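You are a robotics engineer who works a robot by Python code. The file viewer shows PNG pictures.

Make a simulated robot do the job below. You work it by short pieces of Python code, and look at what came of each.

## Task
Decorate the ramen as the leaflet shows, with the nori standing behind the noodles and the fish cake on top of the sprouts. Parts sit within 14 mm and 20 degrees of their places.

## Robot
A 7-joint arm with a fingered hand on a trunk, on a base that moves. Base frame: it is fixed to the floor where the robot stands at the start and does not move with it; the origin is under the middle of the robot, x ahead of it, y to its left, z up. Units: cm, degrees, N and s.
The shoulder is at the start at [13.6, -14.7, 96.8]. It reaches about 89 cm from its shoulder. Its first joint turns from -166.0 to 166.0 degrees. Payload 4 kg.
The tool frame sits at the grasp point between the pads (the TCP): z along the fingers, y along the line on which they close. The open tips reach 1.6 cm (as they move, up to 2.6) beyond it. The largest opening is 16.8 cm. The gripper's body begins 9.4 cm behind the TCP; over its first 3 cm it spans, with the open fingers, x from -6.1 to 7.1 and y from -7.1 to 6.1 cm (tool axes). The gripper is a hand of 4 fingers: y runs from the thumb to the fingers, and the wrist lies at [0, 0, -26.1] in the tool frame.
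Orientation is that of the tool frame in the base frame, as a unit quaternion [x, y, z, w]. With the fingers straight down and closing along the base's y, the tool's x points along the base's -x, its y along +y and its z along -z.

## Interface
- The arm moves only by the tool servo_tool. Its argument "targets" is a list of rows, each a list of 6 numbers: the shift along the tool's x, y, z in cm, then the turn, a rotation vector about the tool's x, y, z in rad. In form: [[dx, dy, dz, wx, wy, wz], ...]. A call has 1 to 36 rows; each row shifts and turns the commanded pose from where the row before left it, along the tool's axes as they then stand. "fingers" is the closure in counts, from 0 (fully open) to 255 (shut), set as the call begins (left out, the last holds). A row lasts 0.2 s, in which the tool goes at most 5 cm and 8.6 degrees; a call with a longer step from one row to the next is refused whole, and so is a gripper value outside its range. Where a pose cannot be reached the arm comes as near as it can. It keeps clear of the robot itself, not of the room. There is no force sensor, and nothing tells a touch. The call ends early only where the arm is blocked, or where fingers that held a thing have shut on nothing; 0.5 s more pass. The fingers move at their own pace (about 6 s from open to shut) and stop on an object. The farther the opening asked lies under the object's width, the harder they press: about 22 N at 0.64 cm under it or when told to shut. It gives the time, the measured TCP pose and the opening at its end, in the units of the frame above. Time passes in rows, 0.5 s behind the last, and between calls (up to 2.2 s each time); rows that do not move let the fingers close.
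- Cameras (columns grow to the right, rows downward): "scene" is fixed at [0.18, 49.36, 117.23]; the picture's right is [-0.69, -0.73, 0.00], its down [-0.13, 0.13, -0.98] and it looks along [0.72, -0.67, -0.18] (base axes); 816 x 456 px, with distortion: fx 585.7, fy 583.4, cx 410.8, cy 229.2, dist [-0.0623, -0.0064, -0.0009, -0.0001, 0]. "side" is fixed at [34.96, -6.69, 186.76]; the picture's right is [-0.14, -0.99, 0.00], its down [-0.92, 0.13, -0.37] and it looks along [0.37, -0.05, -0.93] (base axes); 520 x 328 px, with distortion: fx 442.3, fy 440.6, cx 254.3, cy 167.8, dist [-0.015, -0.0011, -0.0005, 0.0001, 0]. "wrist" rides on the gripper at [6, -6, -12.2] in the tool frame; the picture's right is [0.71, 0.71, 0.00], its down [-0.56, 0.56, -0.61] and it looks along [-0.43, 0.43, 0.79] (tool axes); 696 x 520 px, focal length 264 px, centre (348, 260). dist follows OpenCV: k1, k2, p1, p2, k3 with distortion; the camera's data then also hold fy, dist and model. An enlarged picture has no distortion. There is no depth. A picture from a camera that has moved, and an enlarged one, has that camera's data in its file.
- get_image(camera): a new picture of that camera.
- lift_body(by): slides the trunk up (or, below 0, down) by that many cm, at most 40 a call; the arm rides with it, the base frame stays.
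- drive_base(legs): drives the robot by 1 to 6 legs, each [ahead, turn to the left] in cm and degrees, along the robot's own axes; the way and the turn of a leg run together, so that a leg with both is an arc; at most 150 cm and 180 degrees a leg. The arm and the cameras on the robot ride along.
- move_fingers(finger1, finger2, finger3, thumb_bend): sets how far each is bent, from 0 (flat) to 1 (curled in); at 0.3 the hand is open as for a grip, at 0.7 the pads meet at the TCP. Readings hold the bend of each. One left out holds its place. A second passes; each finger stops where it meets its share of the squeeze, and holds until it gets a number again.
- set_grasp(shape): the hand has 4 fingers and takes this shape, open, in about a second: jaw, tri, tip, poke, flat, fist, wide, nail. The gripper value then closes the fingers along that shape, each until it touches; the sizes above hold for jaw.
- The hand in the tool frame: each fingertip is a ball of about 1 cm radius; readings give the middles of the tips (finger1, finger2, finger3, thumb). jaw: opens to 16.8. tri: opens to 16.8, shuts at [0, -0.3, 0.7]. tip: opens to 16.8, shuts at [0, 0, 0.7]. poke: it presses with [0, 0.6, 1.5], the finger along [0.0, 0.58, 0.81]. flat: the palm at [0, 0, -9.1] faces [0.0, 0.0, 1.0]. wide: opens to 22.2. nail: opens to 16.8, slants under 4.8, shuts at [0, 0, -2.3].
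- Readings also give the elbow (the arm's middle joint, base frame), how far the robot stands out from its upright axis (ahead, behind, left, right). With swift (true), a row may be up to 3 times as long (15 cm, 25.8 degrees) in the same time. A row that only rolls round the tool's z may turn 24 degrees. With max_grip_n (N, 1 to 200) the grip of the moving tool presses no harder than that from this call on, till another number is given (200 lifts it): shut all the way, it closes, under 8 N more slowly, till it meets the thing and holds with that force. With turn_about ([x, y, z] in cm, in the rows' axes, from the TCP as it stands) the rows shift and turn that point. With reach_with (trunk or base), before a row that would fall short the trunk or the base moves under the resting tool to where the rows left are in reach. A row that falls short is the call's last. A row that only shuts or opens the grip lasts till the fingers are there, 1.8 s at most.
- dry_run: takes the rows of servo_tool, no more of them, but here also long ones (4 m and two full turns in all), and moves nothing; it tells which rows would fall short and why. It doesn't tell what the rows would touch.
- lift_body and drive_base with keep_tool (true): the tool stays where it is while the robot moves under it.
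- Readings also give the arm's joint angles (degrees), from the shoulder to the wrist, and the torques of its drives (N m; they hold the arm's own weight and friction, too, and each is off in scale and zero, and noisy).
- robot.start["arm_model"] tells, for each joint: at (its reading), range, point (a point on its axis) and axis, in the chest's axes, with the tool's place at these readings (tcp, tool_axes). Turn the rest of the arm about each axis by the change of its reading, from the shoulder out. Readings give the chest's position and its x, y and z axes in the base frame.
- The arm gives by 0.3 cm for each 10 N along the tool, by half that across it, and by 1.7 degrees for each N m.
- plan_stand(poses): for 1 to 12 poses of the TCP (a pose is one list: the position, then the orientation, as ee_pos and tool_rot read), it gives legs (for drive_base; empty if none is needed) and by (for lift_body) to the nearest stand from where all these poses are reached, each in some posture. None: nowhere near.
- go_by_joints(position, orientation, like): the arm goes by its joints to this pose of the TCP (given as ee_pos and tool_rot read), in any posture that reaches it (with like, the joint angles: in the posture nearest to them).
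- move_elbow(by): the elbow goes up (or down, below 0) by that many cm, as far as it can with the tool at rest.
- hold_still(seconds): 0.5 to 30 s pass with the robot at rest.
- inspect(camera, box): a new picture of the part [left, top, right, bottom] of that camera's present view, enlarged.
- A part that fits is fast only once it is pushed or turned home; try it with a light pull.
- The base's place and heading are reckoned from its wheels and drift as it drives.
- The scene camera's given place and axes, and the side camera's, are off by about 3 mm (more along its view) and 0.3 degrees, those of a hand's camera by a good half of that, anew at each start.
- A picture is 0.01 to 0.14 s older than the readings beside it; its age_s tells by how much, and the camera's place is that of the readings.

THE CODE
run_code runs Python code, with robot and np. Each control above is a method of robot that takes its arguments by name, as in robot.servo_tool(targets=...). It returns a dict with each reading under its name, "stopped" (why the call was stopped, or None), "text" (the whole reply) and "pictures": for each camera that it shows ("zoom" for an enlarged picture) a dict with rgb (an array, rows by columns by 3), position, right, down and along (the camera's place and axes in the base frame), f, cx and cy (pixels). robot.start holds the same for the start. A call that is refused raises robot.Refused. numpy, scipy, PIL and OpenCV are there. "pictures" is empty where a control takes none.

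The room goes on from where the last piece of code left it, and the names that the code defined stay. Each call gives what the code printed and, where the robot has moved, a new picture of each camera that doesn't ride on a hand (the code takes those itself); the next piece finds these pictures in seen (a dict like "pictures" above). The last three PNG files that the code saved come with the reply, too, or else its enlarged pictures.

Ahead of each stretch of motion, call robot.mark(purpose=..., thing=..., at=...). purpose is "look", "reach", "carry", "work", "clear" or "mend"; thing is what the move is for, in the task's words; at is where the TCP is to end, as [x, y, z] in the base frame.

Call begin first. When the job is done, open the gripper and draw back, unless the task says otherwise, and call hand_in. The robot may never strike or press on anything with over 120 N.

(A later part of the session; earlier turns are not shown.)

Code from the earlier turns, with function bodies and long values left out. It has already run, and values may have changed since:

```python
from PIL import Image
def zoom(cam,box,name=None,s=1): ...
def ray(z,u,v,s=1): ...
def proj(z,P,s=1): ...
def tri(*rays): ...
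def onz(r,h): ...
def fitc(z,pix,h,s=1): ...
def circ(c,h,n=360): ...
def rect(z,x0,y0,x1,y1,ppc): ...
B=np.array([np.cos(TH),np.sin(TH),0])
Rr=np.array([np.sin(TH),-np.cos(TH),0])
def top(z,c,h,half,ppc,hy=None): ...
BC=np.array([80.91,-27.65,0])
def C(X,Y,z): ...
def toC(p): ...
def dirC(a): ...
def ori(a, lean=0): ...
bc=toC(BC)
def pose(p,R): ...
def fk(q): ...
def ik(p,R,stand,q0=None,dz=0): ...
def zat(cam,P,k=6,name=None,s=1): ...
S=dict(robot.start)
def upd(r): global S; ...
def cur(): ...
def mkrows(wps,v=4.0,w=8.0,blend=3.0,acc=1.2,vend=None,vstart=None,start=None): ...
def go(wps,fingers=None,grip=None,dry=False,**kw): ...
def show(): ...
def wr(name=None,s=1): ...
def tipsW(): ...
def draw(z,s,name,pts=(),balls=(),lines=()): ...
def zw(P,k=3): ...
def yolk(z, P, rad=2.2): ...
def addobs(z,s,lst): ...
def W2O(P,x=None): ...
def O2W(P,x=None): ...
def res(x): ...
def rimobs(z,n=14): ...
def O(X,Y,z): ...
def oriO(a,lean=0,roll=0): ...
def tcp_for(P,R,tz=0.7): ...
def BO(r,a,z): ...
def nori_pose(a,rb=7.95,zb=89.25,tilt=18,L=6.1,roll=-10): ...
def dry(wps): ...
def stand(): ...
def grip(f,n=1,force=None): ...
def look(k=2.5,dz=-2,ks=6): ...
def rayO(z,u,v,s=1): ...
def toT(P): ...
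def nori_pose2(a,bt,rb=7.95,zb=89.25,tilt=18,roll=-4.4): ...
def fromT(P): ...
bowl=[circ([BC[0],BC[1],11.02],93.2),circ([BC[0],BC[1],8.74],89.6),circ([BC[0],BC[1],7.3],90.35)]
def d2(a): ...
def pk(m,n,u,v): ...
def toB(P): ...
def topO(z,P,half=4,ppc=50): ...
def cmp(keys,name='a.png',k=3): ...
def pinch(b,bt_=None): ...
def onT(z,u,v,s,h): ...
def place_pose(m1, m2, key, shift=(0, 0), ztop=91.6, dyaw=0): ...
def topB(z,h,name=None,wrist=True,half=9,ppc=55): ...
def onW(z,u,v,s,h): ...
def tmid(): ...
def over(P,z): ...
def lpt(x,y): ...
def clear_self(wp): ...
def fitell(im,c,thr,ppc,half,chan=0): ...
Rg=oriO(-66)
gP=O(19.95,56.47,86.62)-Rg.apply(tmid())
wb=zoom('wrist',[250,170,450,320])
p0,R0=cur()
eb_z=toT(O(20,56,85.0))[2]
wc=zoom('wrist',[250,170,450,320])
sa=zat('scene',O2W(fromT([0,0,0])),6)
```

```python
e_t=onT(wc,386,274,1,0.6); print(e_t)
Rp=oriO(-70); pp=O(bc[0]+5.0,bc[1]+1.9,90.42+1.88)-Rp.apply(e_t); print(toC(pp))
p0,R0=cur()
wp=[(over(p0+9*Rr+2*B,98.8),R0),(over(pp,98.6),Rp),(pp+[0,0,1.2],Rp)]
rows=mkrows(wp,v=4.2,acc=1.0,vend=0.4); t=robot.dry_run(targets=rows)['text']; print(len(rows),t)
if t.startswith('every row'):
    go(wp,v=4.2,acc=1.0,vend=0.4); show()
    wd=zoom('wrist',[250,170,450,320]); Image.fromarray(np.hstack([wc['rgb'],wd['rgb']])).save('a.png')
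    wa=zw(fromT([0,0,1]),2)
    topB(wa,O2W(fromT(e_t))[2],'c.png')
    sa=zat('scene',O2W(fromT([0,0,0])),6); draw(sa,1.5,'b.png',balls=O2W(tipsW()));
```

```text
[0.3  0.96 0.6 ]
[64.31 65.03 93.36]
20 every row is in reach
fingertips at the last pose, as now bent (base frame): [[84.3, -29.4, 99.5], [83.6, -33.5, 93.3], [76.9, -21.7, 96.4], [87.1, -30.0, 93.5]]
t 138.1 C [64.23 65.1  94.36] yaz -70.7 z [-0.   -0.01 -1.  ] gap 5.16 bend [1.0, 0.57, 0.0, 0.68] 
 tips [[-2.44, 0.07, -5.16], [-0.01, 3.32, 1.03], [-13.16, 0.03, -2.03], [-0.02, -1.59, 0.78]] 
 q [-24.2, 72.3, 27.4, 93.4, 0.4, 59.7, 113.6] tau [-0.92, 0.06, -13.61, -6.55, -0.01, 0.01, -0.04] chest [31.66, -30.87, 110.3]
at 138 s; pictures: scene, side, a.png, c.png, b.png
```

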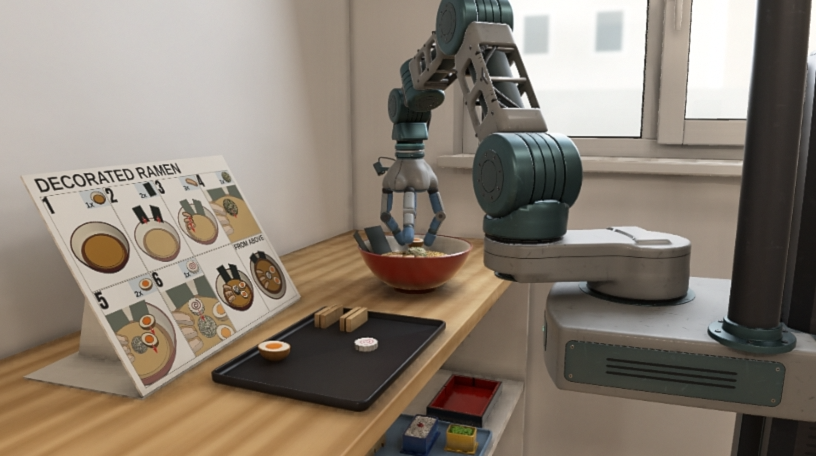

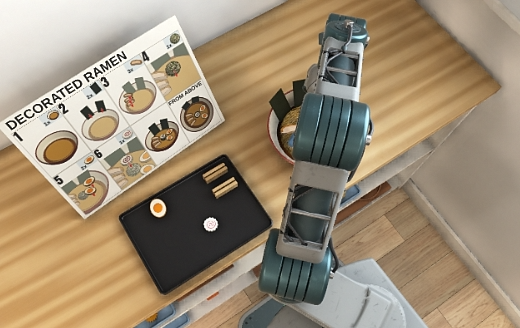

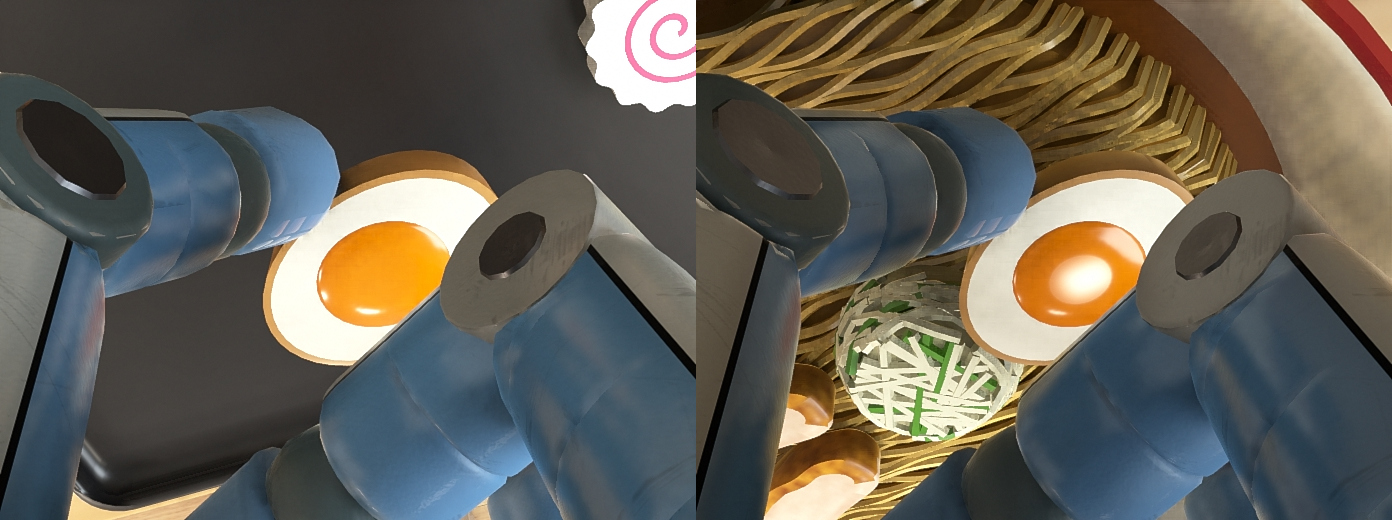

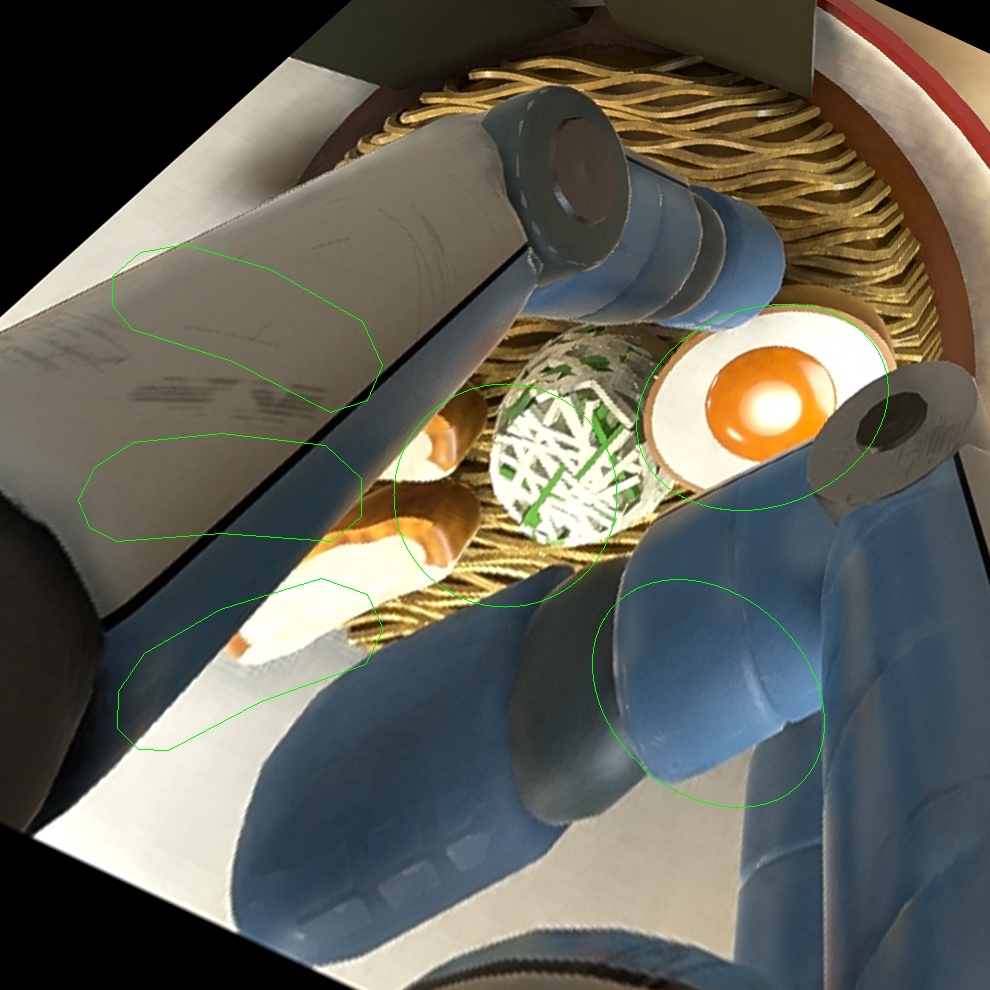

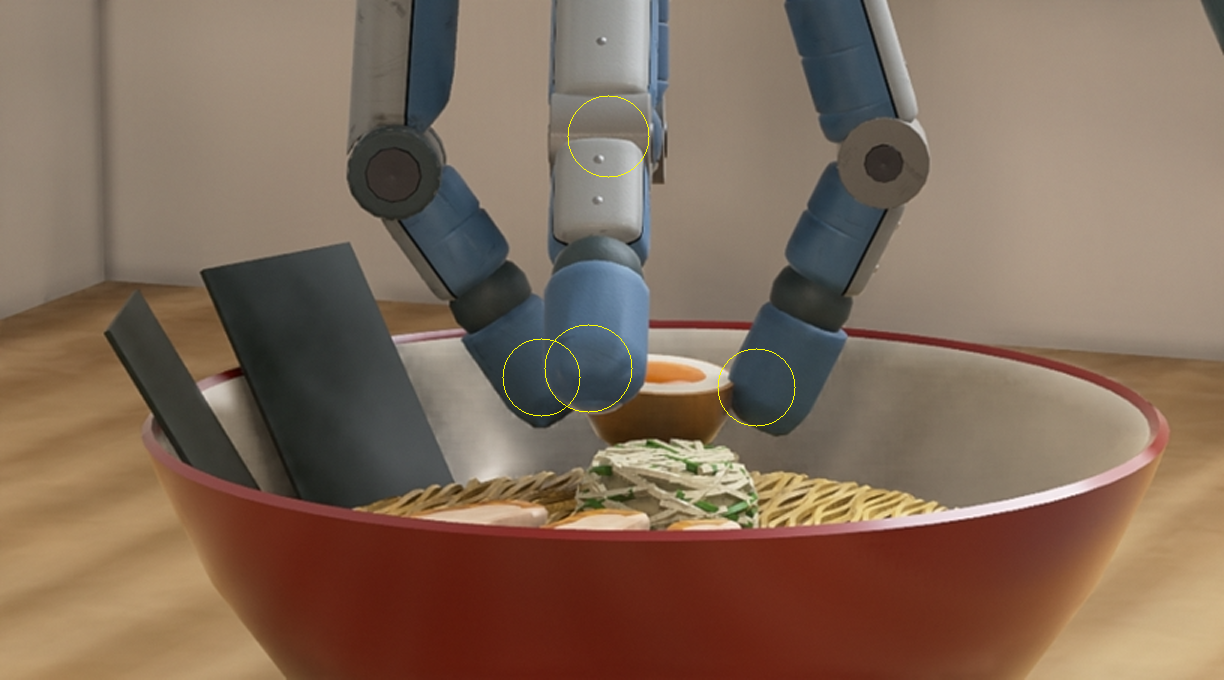

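```python
go([(pp+0.12*B,Rp)],v=0.6,acc=0.25); show()
wd=zoom('wrist',[250,170,450,320])
robot.mark(purpose='clear',thing='egg half',at=[float(x) for x in pp+[0,0,5.2]])
pinch(0.555,0.62); show()
we=zoom('wrist',[250,170,450,320]); Image.fromarray(np.hstack([wd['rgb'],we['rgb']])).save('a.png')
wa=zw(fromT([0,0,1]),2); topB(wa,92.3,'c.png')
sa=zat('scene',O2W(fromT([0,0,0])),6); draw(sa,1.5,'b.png',balls=O2W(tipsW()));
```

```text
t 139.2 C [64.46 65.24 93.25] yaz -70.7 z [ 0.  0. -1.] gap 5.17 bend [1.0, 0.58, 0.0, 0.69] 
 tips [[-2.44, 0.07, -5.16], [0.08, 3.44, 0.98], [-13.16, 0.03, -2.03], [-0.02, -1.48, 0.83]] 
 q [-24.6, 73.0, 28.0, 94.5, -0.1, 57.2, 113.7] tau [-0.56, 0.14, -13.22, -5.96, 0.02, 0.09, -0.06] chest [31.67, -30.88, 110.3]
140.5 [1.0, 0.55, 0.0, 0.65] [[-2.44, 0.07, -5.16], [0.07, 4.02, 0.95], [-13.16, 0.03, -2.03], [0.02, -2.15, 0.73]]
t 140.5 C [64.46 65.23 93.23] yaz -70.7 z [ 0.  0. -1.] gap 5.29 bend [1.0, 0.55, 0.0, 0.65] 
 tips [[-2.44, 0.07, -5.16], [0.07, 4.02, 0.95], [-13.16, 0.03, -2.03], [0.02, -2.15, 0.73]] 
 q [-24.6, 73.1, 28.0, 94.6, -0.1, 57.2, 113.7] tau [-1.02, -0.42, -13.48, -6.76, 0.03, 0.04, -0.05] chest [31.66, -30.88, 110.3]
at 141 s; pictures: scene, side, a.png, c.png, b.png
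```

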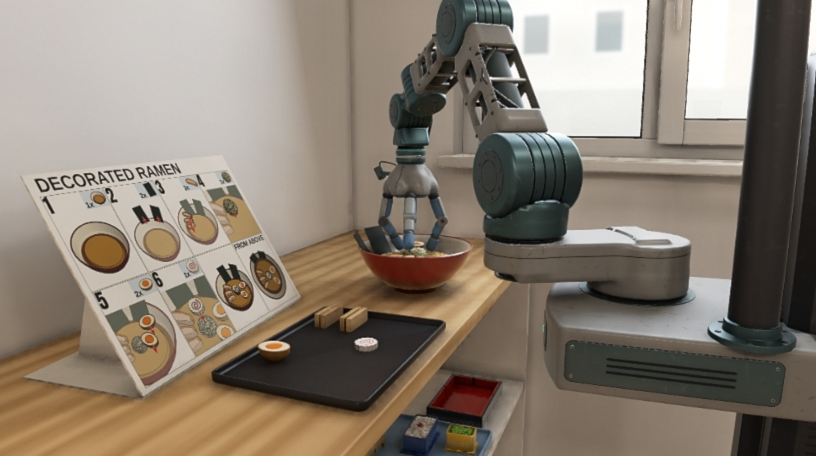

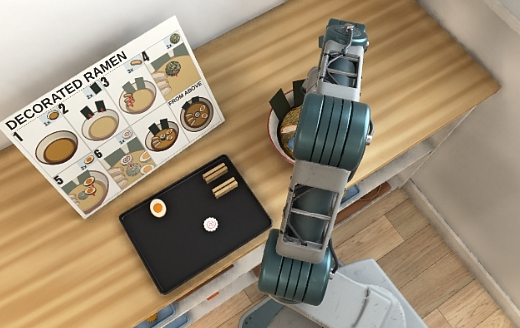

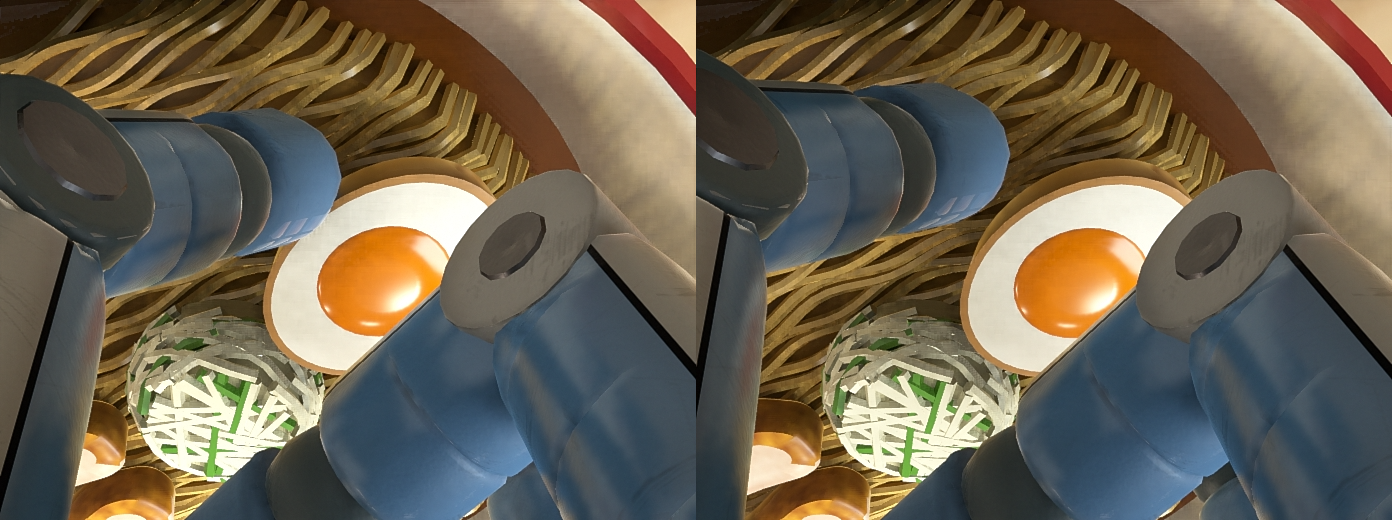

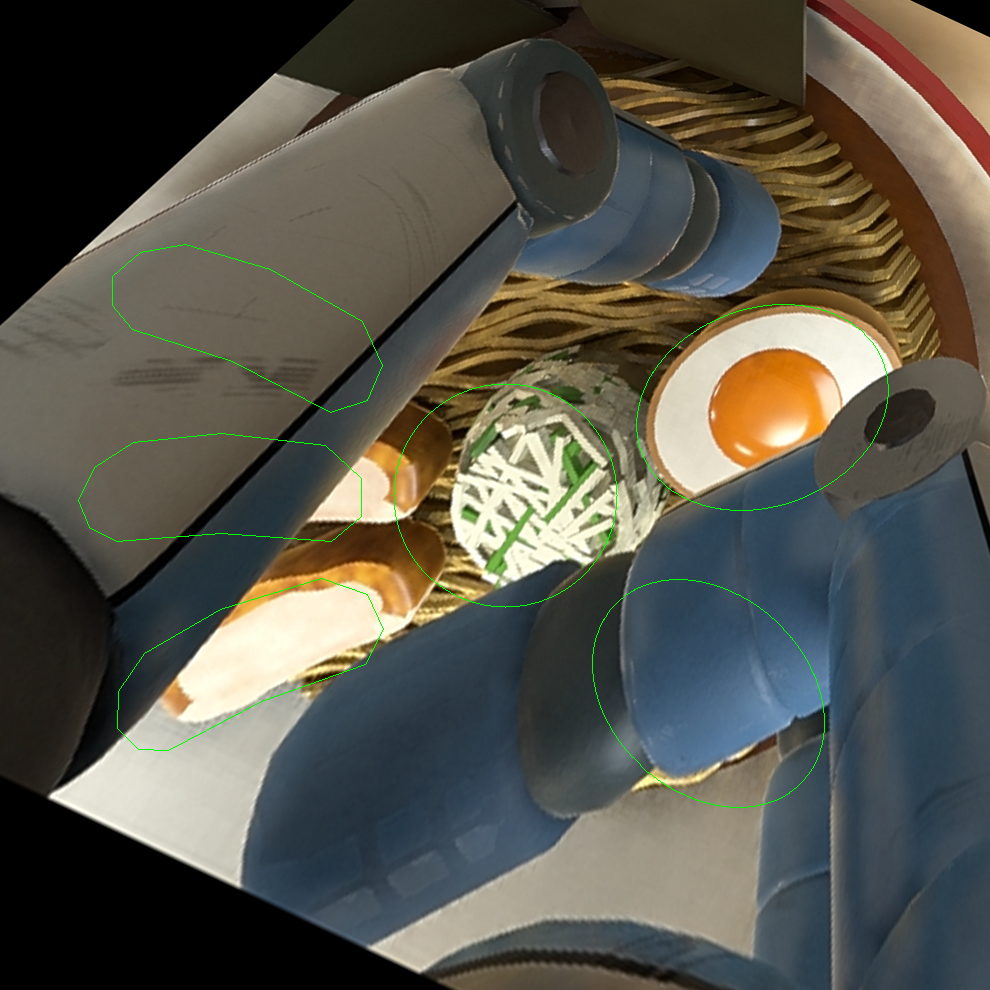

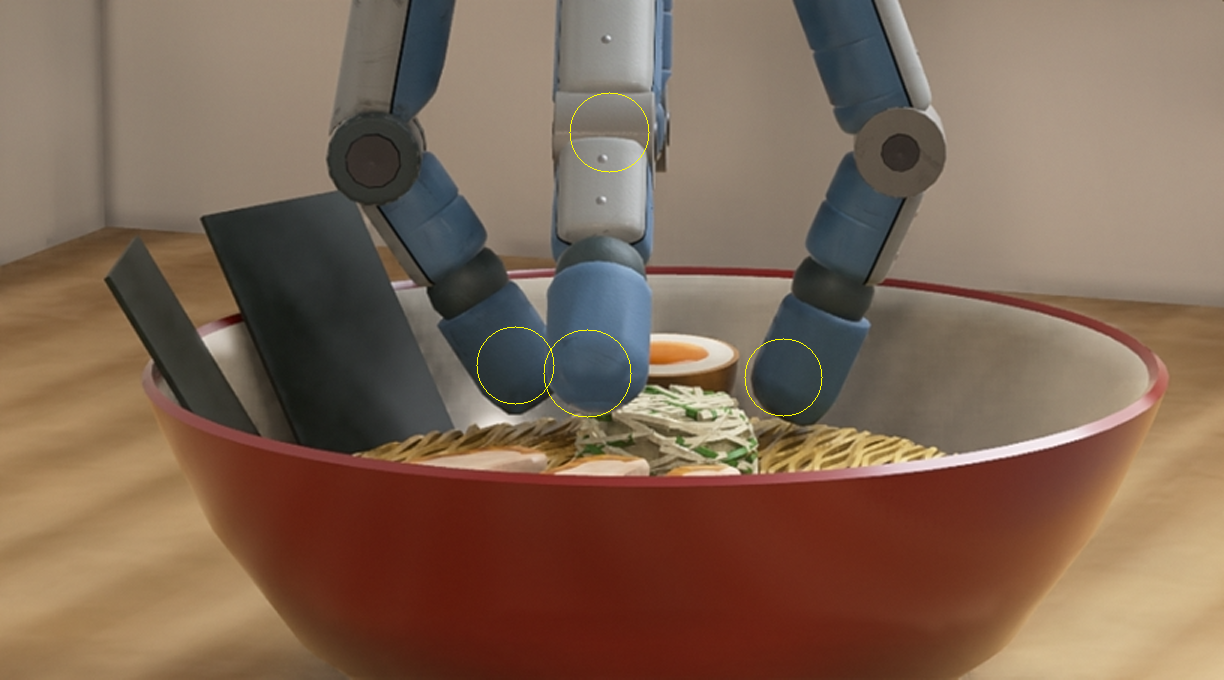

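```python
Rg=oriO(-5); gP=O(18.2,66.49,86.7)-Rg.apply([0,0.6,0.7])
p0,R0=cur()
wp=[(over(p0,98.5),R0),(over(gP+5*Rr-0.5*B,96.5),Rg),(gP+[0,0,1.8],Rg)]
rows=mkrows(wp+[(gP,Rg)]); t=robot.dry_run(targets=rows)['text']; print(len(rows),t); clear_self(wp)
if t.startswith('every row'):
    robot.mark(purpose='reach',thing='egg half',at=[float(x) for x in gP])
    go(wp,v=4.2,acc=1.0,vstart=0.4,vend=0.5); show()
    cmp(['egg1'])
    sa=zat('scene',O2W(fromT([0,0,1])),6); draw(sa,1.5,'b.png',balls=O2W(tipsW()))
    ta=zat('side',BC+[0,0,91.5],4); topB(ta,92.37,'c.png',False);
```

```text
18 every row is in reach
fingertips at the last pose, as now bent (base frame): [[66.7, 10.7, 93.2], [70.3, 7.7, 87.0], [56.6, 7.2, 89.9], [68.2, 13.6, 87.2]]
[(30.1, 96), (30.0, 97), (29.5, 100), (27.9, 100), (26.4, 100), (25.1, 99), (24.1, 99), (23.4, 99), (23.0, 99), (22.8, 99), (23.0, 98), (23.4, 98), (24.0, 98), (25.1, 96), (26.0, 93), (26.6, 92), (26.8, 91)] [-62.  52.  27. 104.  -0.  49. 107.]
t 145.3 C [18.37 67.49 89.77] yaz -5.7 z [ 0.  0. -1.] gap 5.36 bend [1.0, 0.55, 0.0, 0.62] 
 tips [[-2.44, 0.07, -5.16], [0.05, 4.18, 0.69], [-13.16, 0.03, -2.03], [0.06, -2.65, 0.76]] 
 q [-61.4, 50.5, 26.7, 104.9, 0.4, 48.2, 107.5] tau [-1.06, 0.01, -12.84, -5.99, -0.09, -0.03, -0.03] chest [31.66, -30.85, 110.3]
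at 145 s; pictures: scene, side, a.png, b.png, c.png
```

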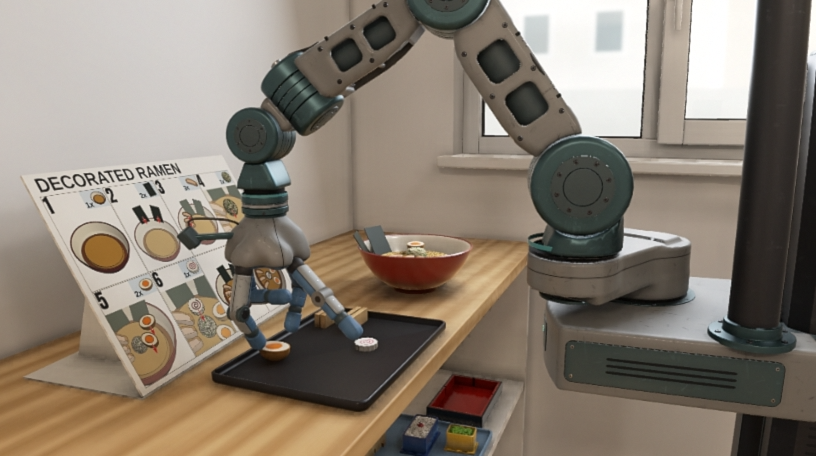

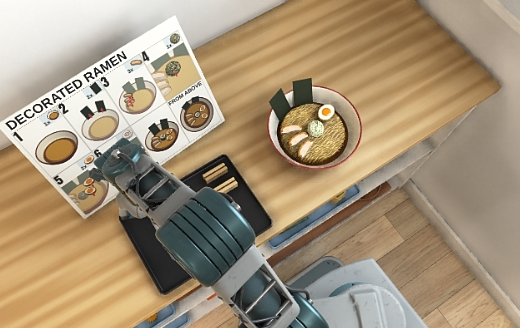

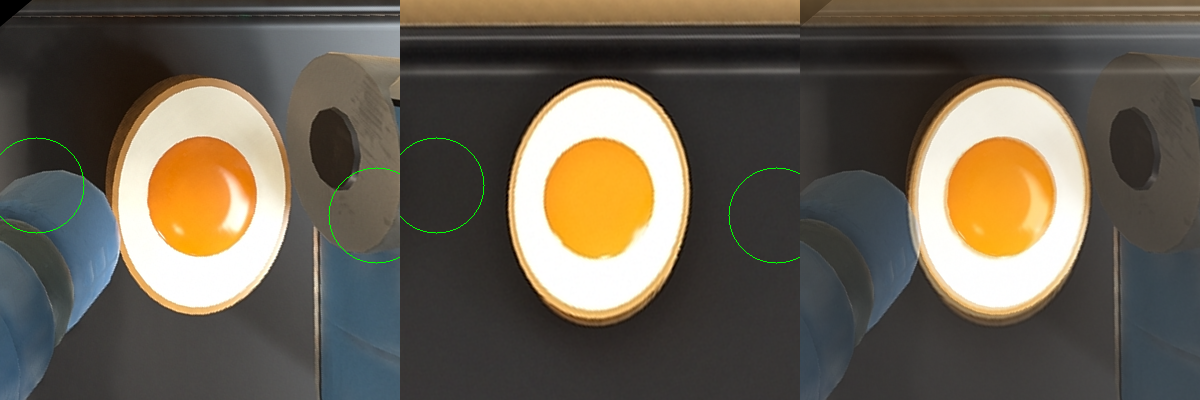

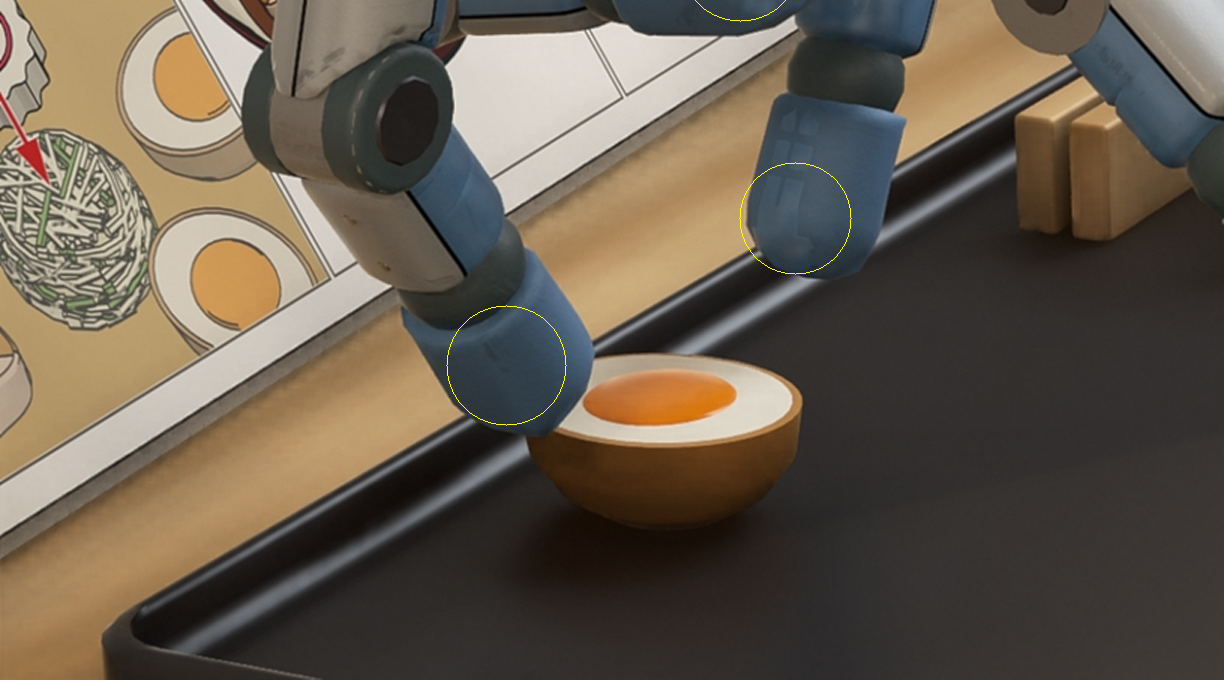

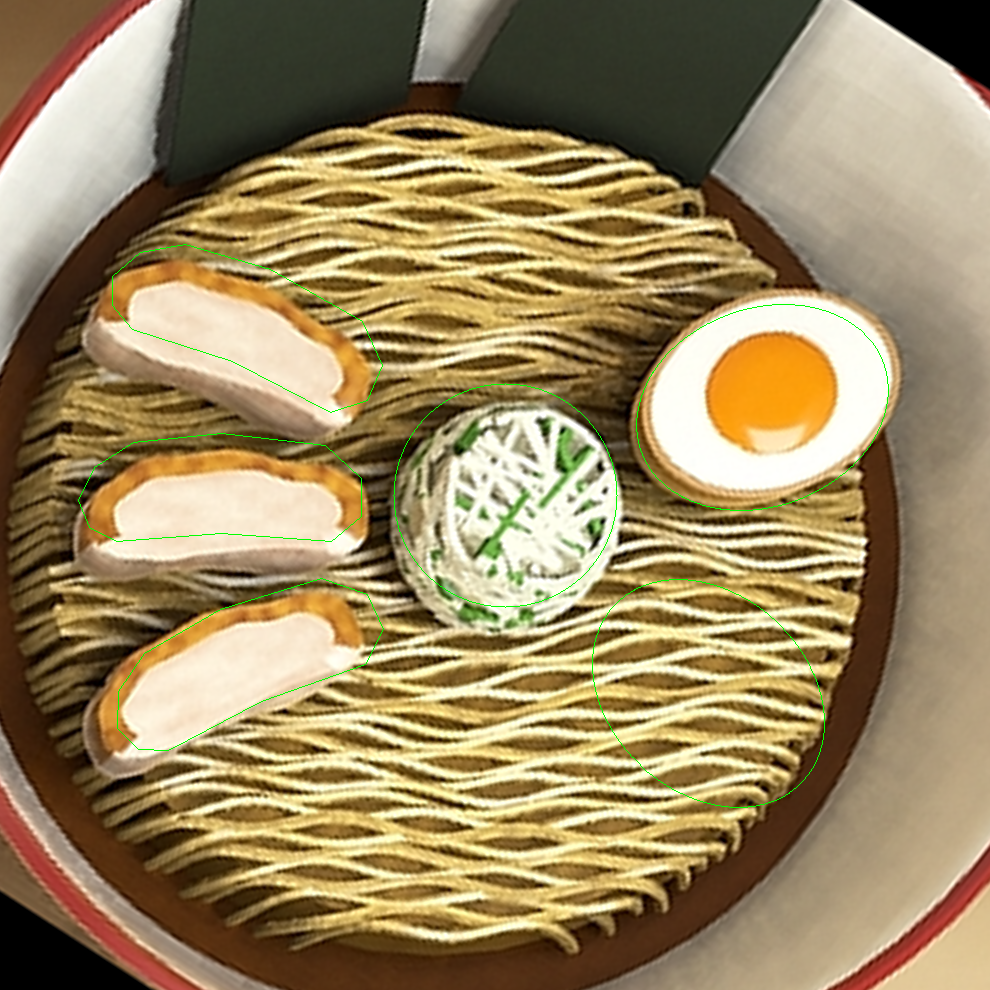

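```python
gP=O(18.12,66.56,86.75)-Rg.apply(tmid()); print(toC(gP))
go([(gP,Rg)],v=0.9,acc=0.3); show()
pinch(0.65,0.73)
upd(robot.servo_tool(targets=[[0]*6]*3)); show()
cmp(['egg1'],'c.png')
wb=zoom('wrist',[250,170,450,320])
sep=S['fingertips'][1][1]-S['fingertips'][3][1]; print(sep)
if 4.7<sep<5.25:
    robot.mark(purpose='carry',thing='egg half',at=[float(x) for x in O(bc[0]+3.2,bc[1]-4.4,92.9)])
    p0,R0=cur(); eb_z=toT(O(18.1,66.5,85.0))[2]; print(eb_z)
    go([(p0+[0,0,3],R0)],v=1.5,acc=0.8,vstart=0.3); show()
    wc=zoom('wrist',[250,170,450,320])
    Image.fromarray(np.hstack([wb['rgb'],wc['rgb']])).save('a.png')
sa=zat('scene',O2W(fromT([0,0,0])),6); draw(sa,1.5,'b.png',balls=O2W(tipsW()));
```

```text
[18.26 67.62 87.97]
t 146.5 C [18.33 67.69 88.  ] yaz -5.7 z [-0.  0. -1.] gap 5.36 bend [1.0, 0.55, 0.0, 0.62] 
 tips [[-2.44, 0.07, -5.16], [0.05, 4.18, 0.69], [-13.16, 0.03, -2.03], [0.06, -2.65, 0.76]] 
 q [-61.0, 50.5, 29.0, 105.1, -0.3, 45.8, 107.7] tau [-0.99, -0.23, -13.2, -5.97, -0.05, -0.01, 0.01] chest [31.66, -30.86, 110.3]
147.8 [1.0, 0.57, 0.0, 0.68] [[-2.44, 0.07, -5.16], [0.0, 3.57, 0.81], [-13.16, 0.03, -2.03], [-0.01, -1.75, 0.81]]
t 148.7 C [18.3  67.7  88.05] yaz -5.7 z [-0.  0. -1.] gap 5.07 bend [1.0, 0.56, 0.0, 0.69] 
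 tips [[-2.44, 0.07, -5.16], [-0.01, 3.75, 1.03], [-13.16, 0.03, -2.03], [0.0, -1.35, 0.78]] 
 q [-61.0, 50.5, 29.0, 105.1, -0.3, 45.8, 107.7] tau [-0.76, -0.47, -12.79, -6.07, 0.08, 0.15, -0.01] chest [31.65, -30.87, 110.3]
5.1
2.549942818254625
t 150.0 C [18.27 67.43 90.96] yaz -5.7 z [-0.  0. -1.] gap 5.07 bend [1.0, 0.56, 0.0, 0.69] 
 tips [[-2.44, 0.07, -5.16], [-0.01, 3.75, 1.03], [-13.16, 0.03, -2.03], [0.0, -1.35, 0.78]] 
 q [-60.7, 50.1, 25.1, 104.5, -0.4, 50.3, 107.9] tau [-0.48, -0.66, -12.37, -6.61, 0.05, 0.18, 0.02] chest [31.66, -30.87, 110.3]
at 150 s; pictures: scene, side, c.png, a.png, b.png
```

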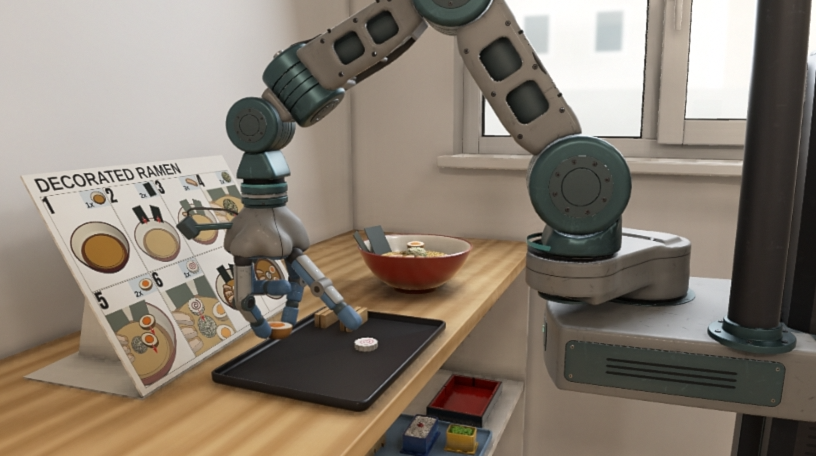

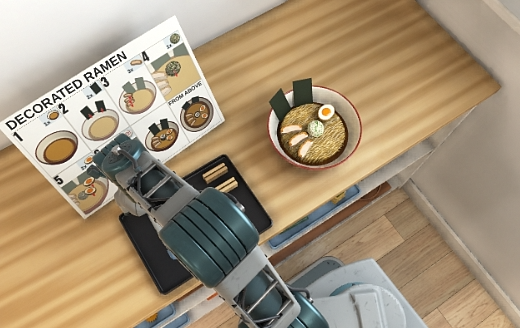

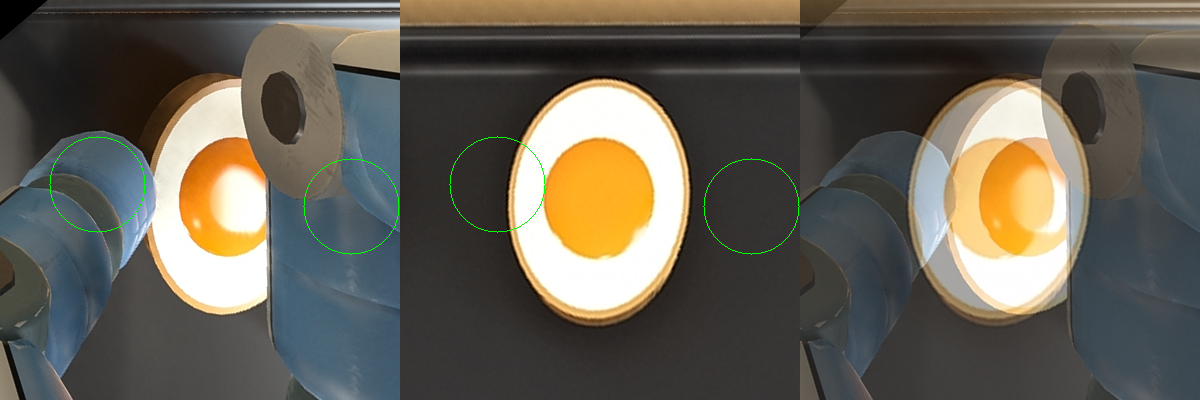

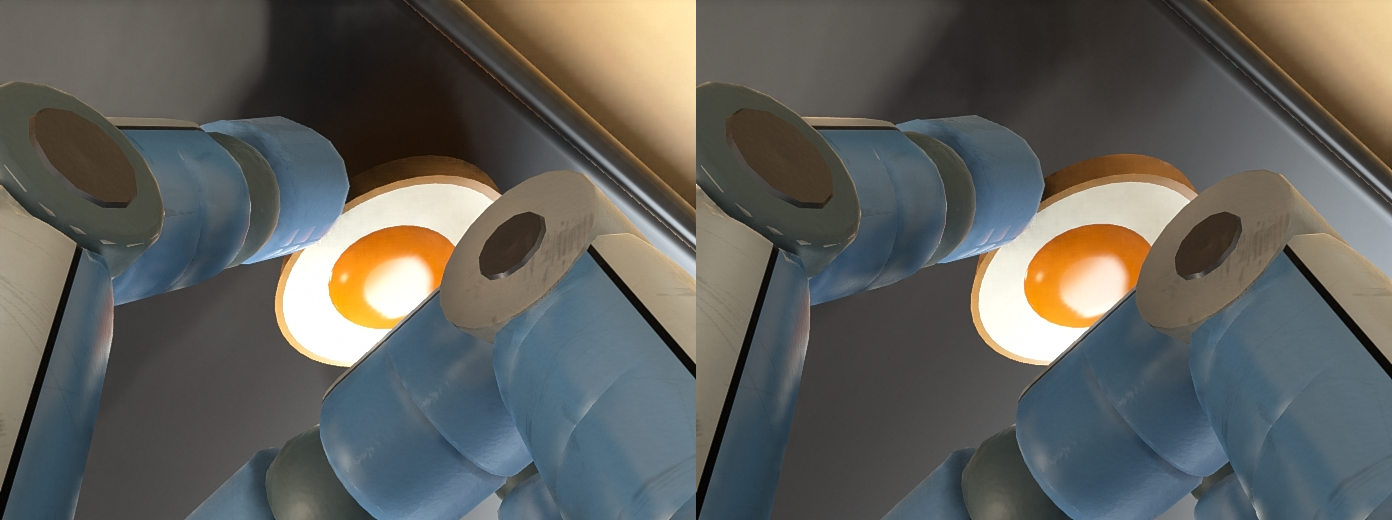

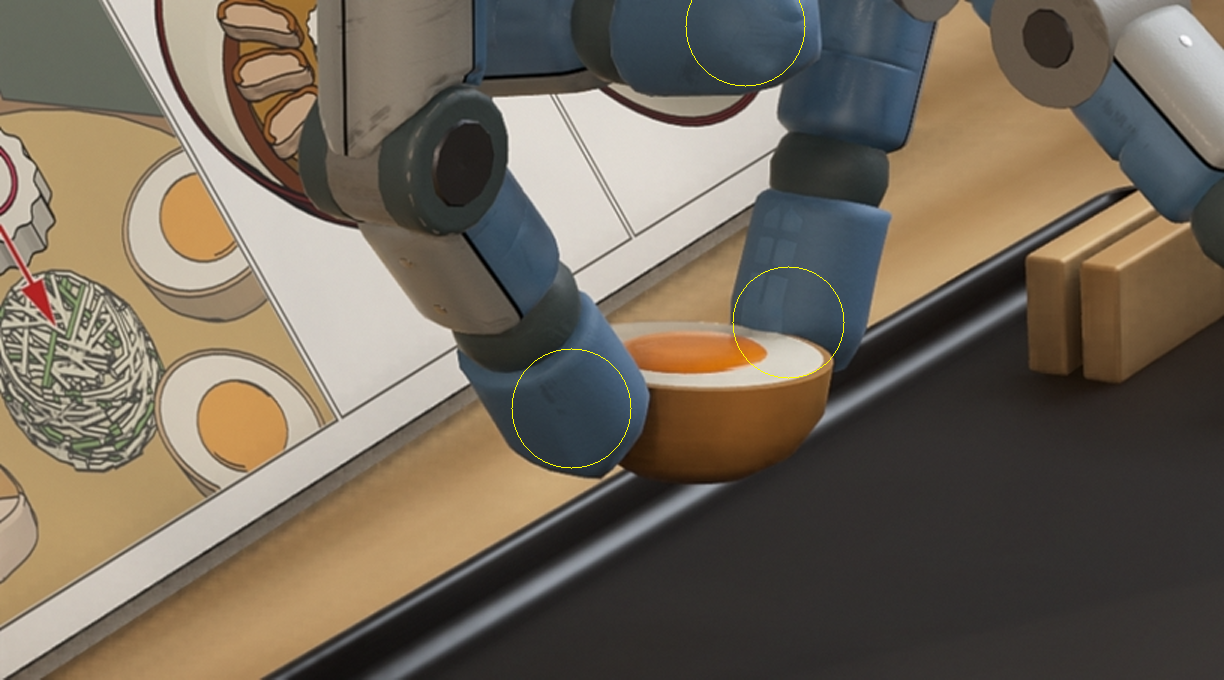

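```python
e_t=onT(wc,397,277,1,0.67); print(e_t)
Rp=oriO(47,-5); pp=O(bc[0]+3.85,bc[1]-3.7,90.45+1.88)-Rp.apply(e_t); print(toC(pp))
p0,R0=cur()
wp=[(over(p0+9*Rr-2*B,99),oriO(5)),(over(pp,98.6),Rp),(pp+[0,0,1.5],Rp)]
rows=mkrows(wp,v=4.2,acc=1.0,vend=0.4); t=robot.dry_run(targets=rows)['text']; print(len(rows),t); clear_self(wp)
if t.startswith('every row'):
    go(wp,v=4.2,acc=1.0,vend=0.4); show()
    wd=zoom('wrist',[250,170,450,320]); Image.fromarray(np.hstack([wc['rgb'],wd['rgb']])).save('a.png')
    wa=zw(fromT([0,0,1]),1.6)
    topB(wa,O2W(fromT(e_t))[2],'c.png')
    sa=zat('scene',O2W(fromT([0,0,0])),6); draw(sa,1.5,'b.png',balls=O2W(tipsW()));
```

```text
[0.08 1.49 0.67]
[62.69 57.47 93.34]
20 every row is in reach
fingertips at the last pose, as now bent (base frame): [[77.3, -35.0, 100.1], [82.1, -34.1, 94.2], [74.1, -45.2, 96.9], [77.3, -32.4, 94.0]]
[(26.1, 93), (25.2, 94), (23.8, 96), (22.3, 99), (21.2, 100), (20.7, 100), (21.2, 100), (22.4, 100), (24.2, 100), (26.5, 100), (29.0, 100), (31.8, 100), (34.6, 100), (37.4, 100), (38.7, 99), (38.8, 97), (38.8, 96)] [-21.  77.   8. 120.  -1.  47. -10.]
t 154.5 C [62.79 57.5  94.99] yaz 46.1 z [ 0.06  0.06 -1.  ] gap 5.1 bend [1.0, 0.56, 0.0, 0.69] 
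 tips [[-2.44, 0.07, -5.16], [-0.01, 3.75, 1.03], [-13.16, 0.03, -2.03], [0.0, -1.35, 0.78]] 
 q [-23.4, 79.7, 10.0, 117.4, -1.4, 47.7, -10.0] tau [-1.08, 0.39, -9.82, -6.51, 0.04, -0.11, -0.04] chest [31.62, -30.83, 110.26]
at 155 s; pictures: scene, side, a.png, c.png, b.png
```

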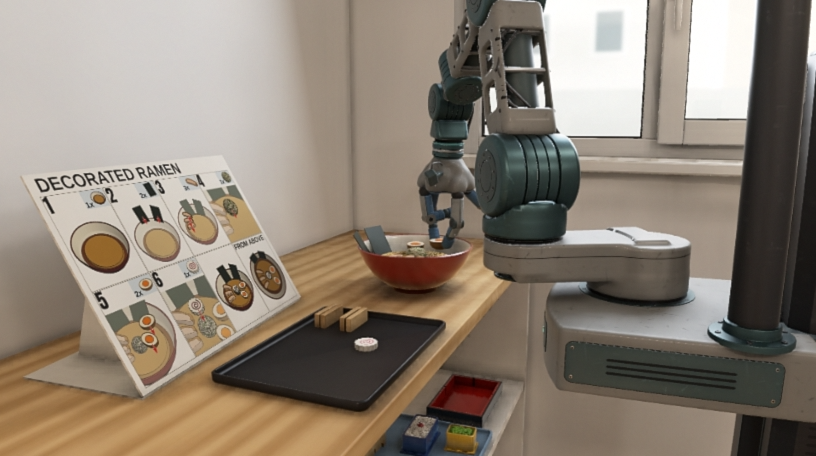

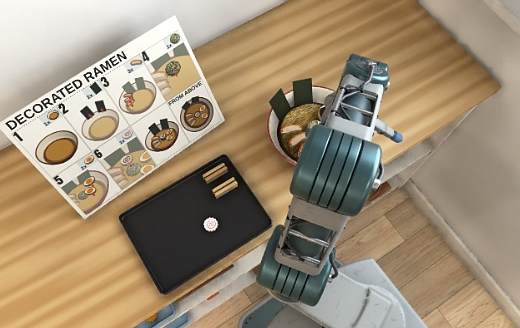

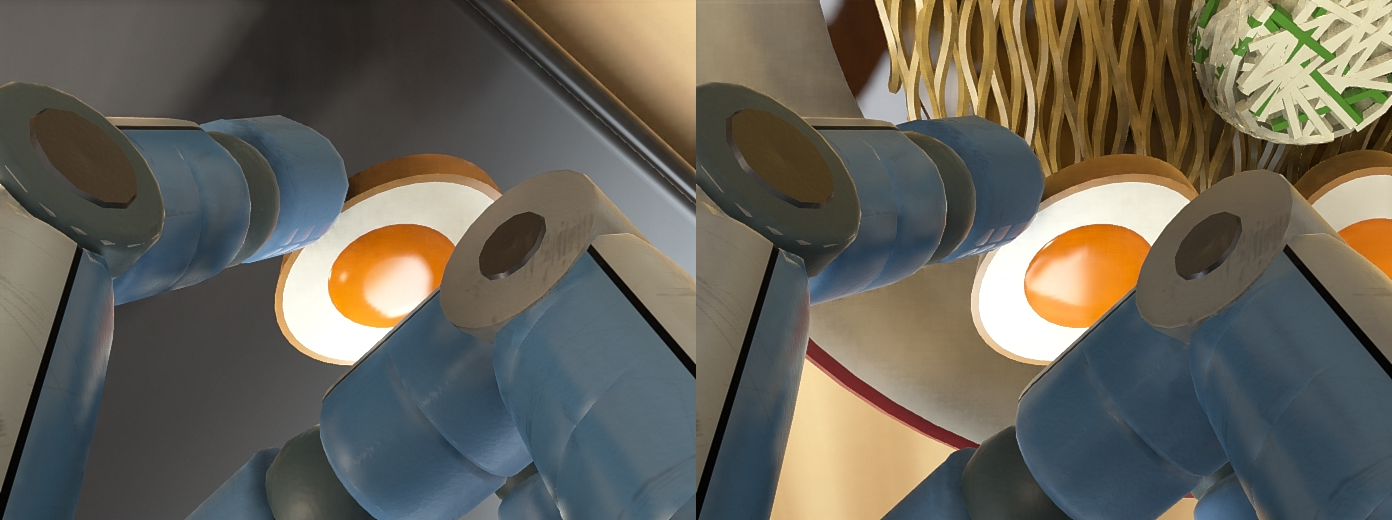

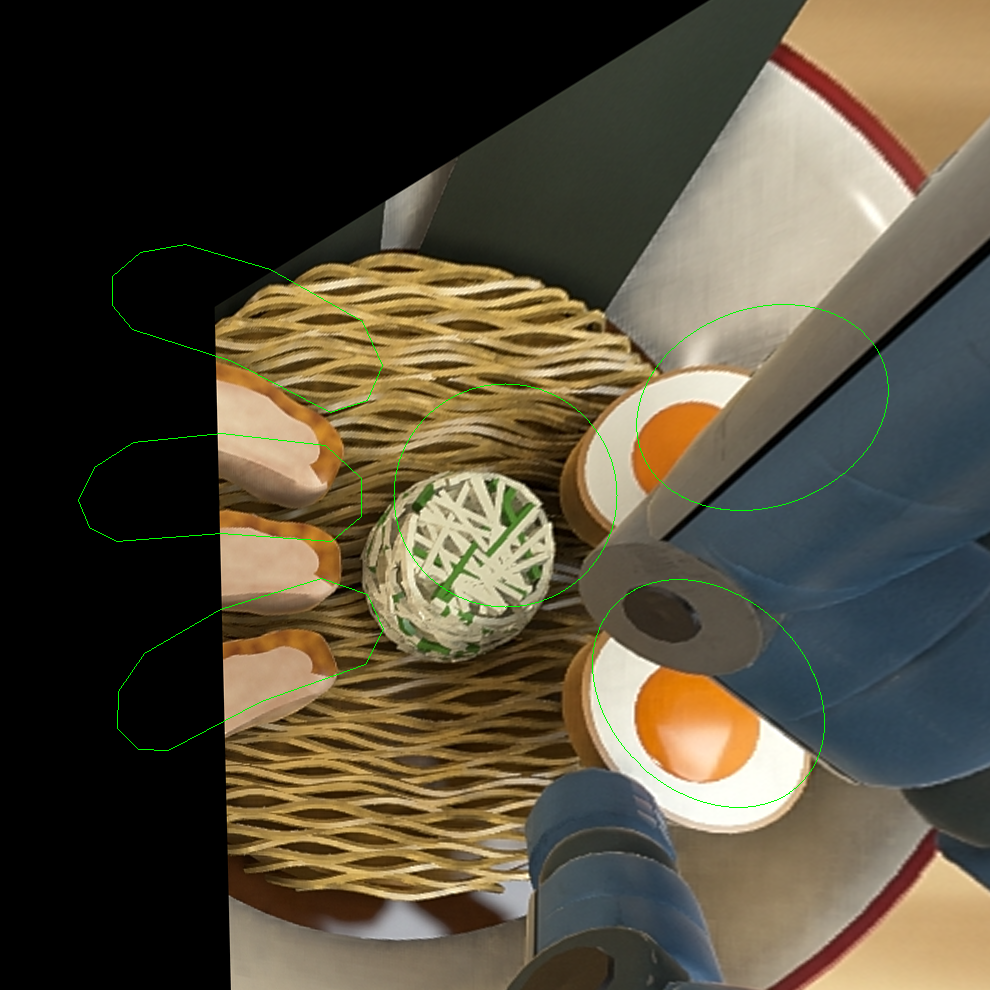

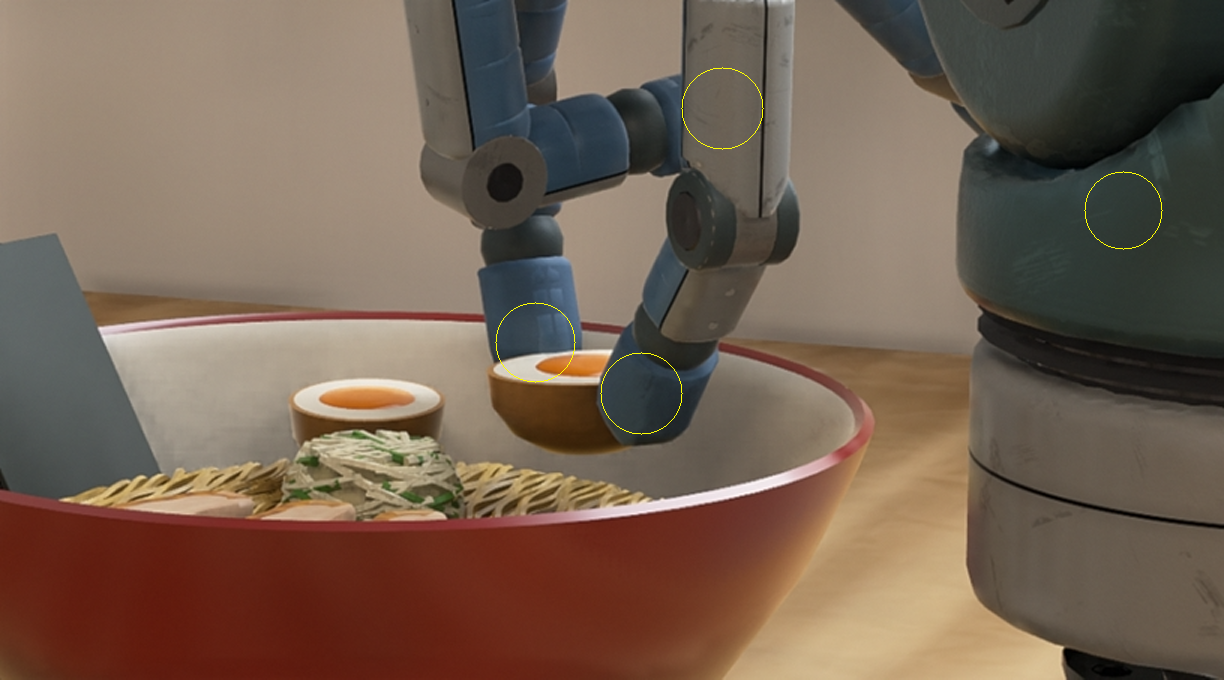

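```python
R=cur()[1]
for z in (wd,wa): print(toT(z['position']),R.inv().apply(z['along'])*100,z['f'],z['cx'],z['cy'],z['rgb'].shape)
draw(wa,1.5,'a.png',pts=[fromT(e_t)],lines=[W2O(c) for c in bowl]); draw(wd,1.5,'b.png',pts=[fromT(e_t)])
draw(sa,1.5,'c.png',pts=[O2W(fromT(e_t)),BC+C(5.03,1.83,92.37),BC+C(0.6,0.03,92.37)])
print(toB(O2W(fromT(e_t))))
```

```text
[  5.85  -6.11 -12.1 ] [-43.44  43.4   78.93] 916.0 341.1 312.0 (520, 696, 3)
[  5.85  -6.11 -12.1 ] [-43.44  43.4   78.93] 422.8 342.4 297.6 (520, 696, 3)
[ 3.95 -3.68 93.98]
at 155 s; pictures: a.png, b.png, c.png
```

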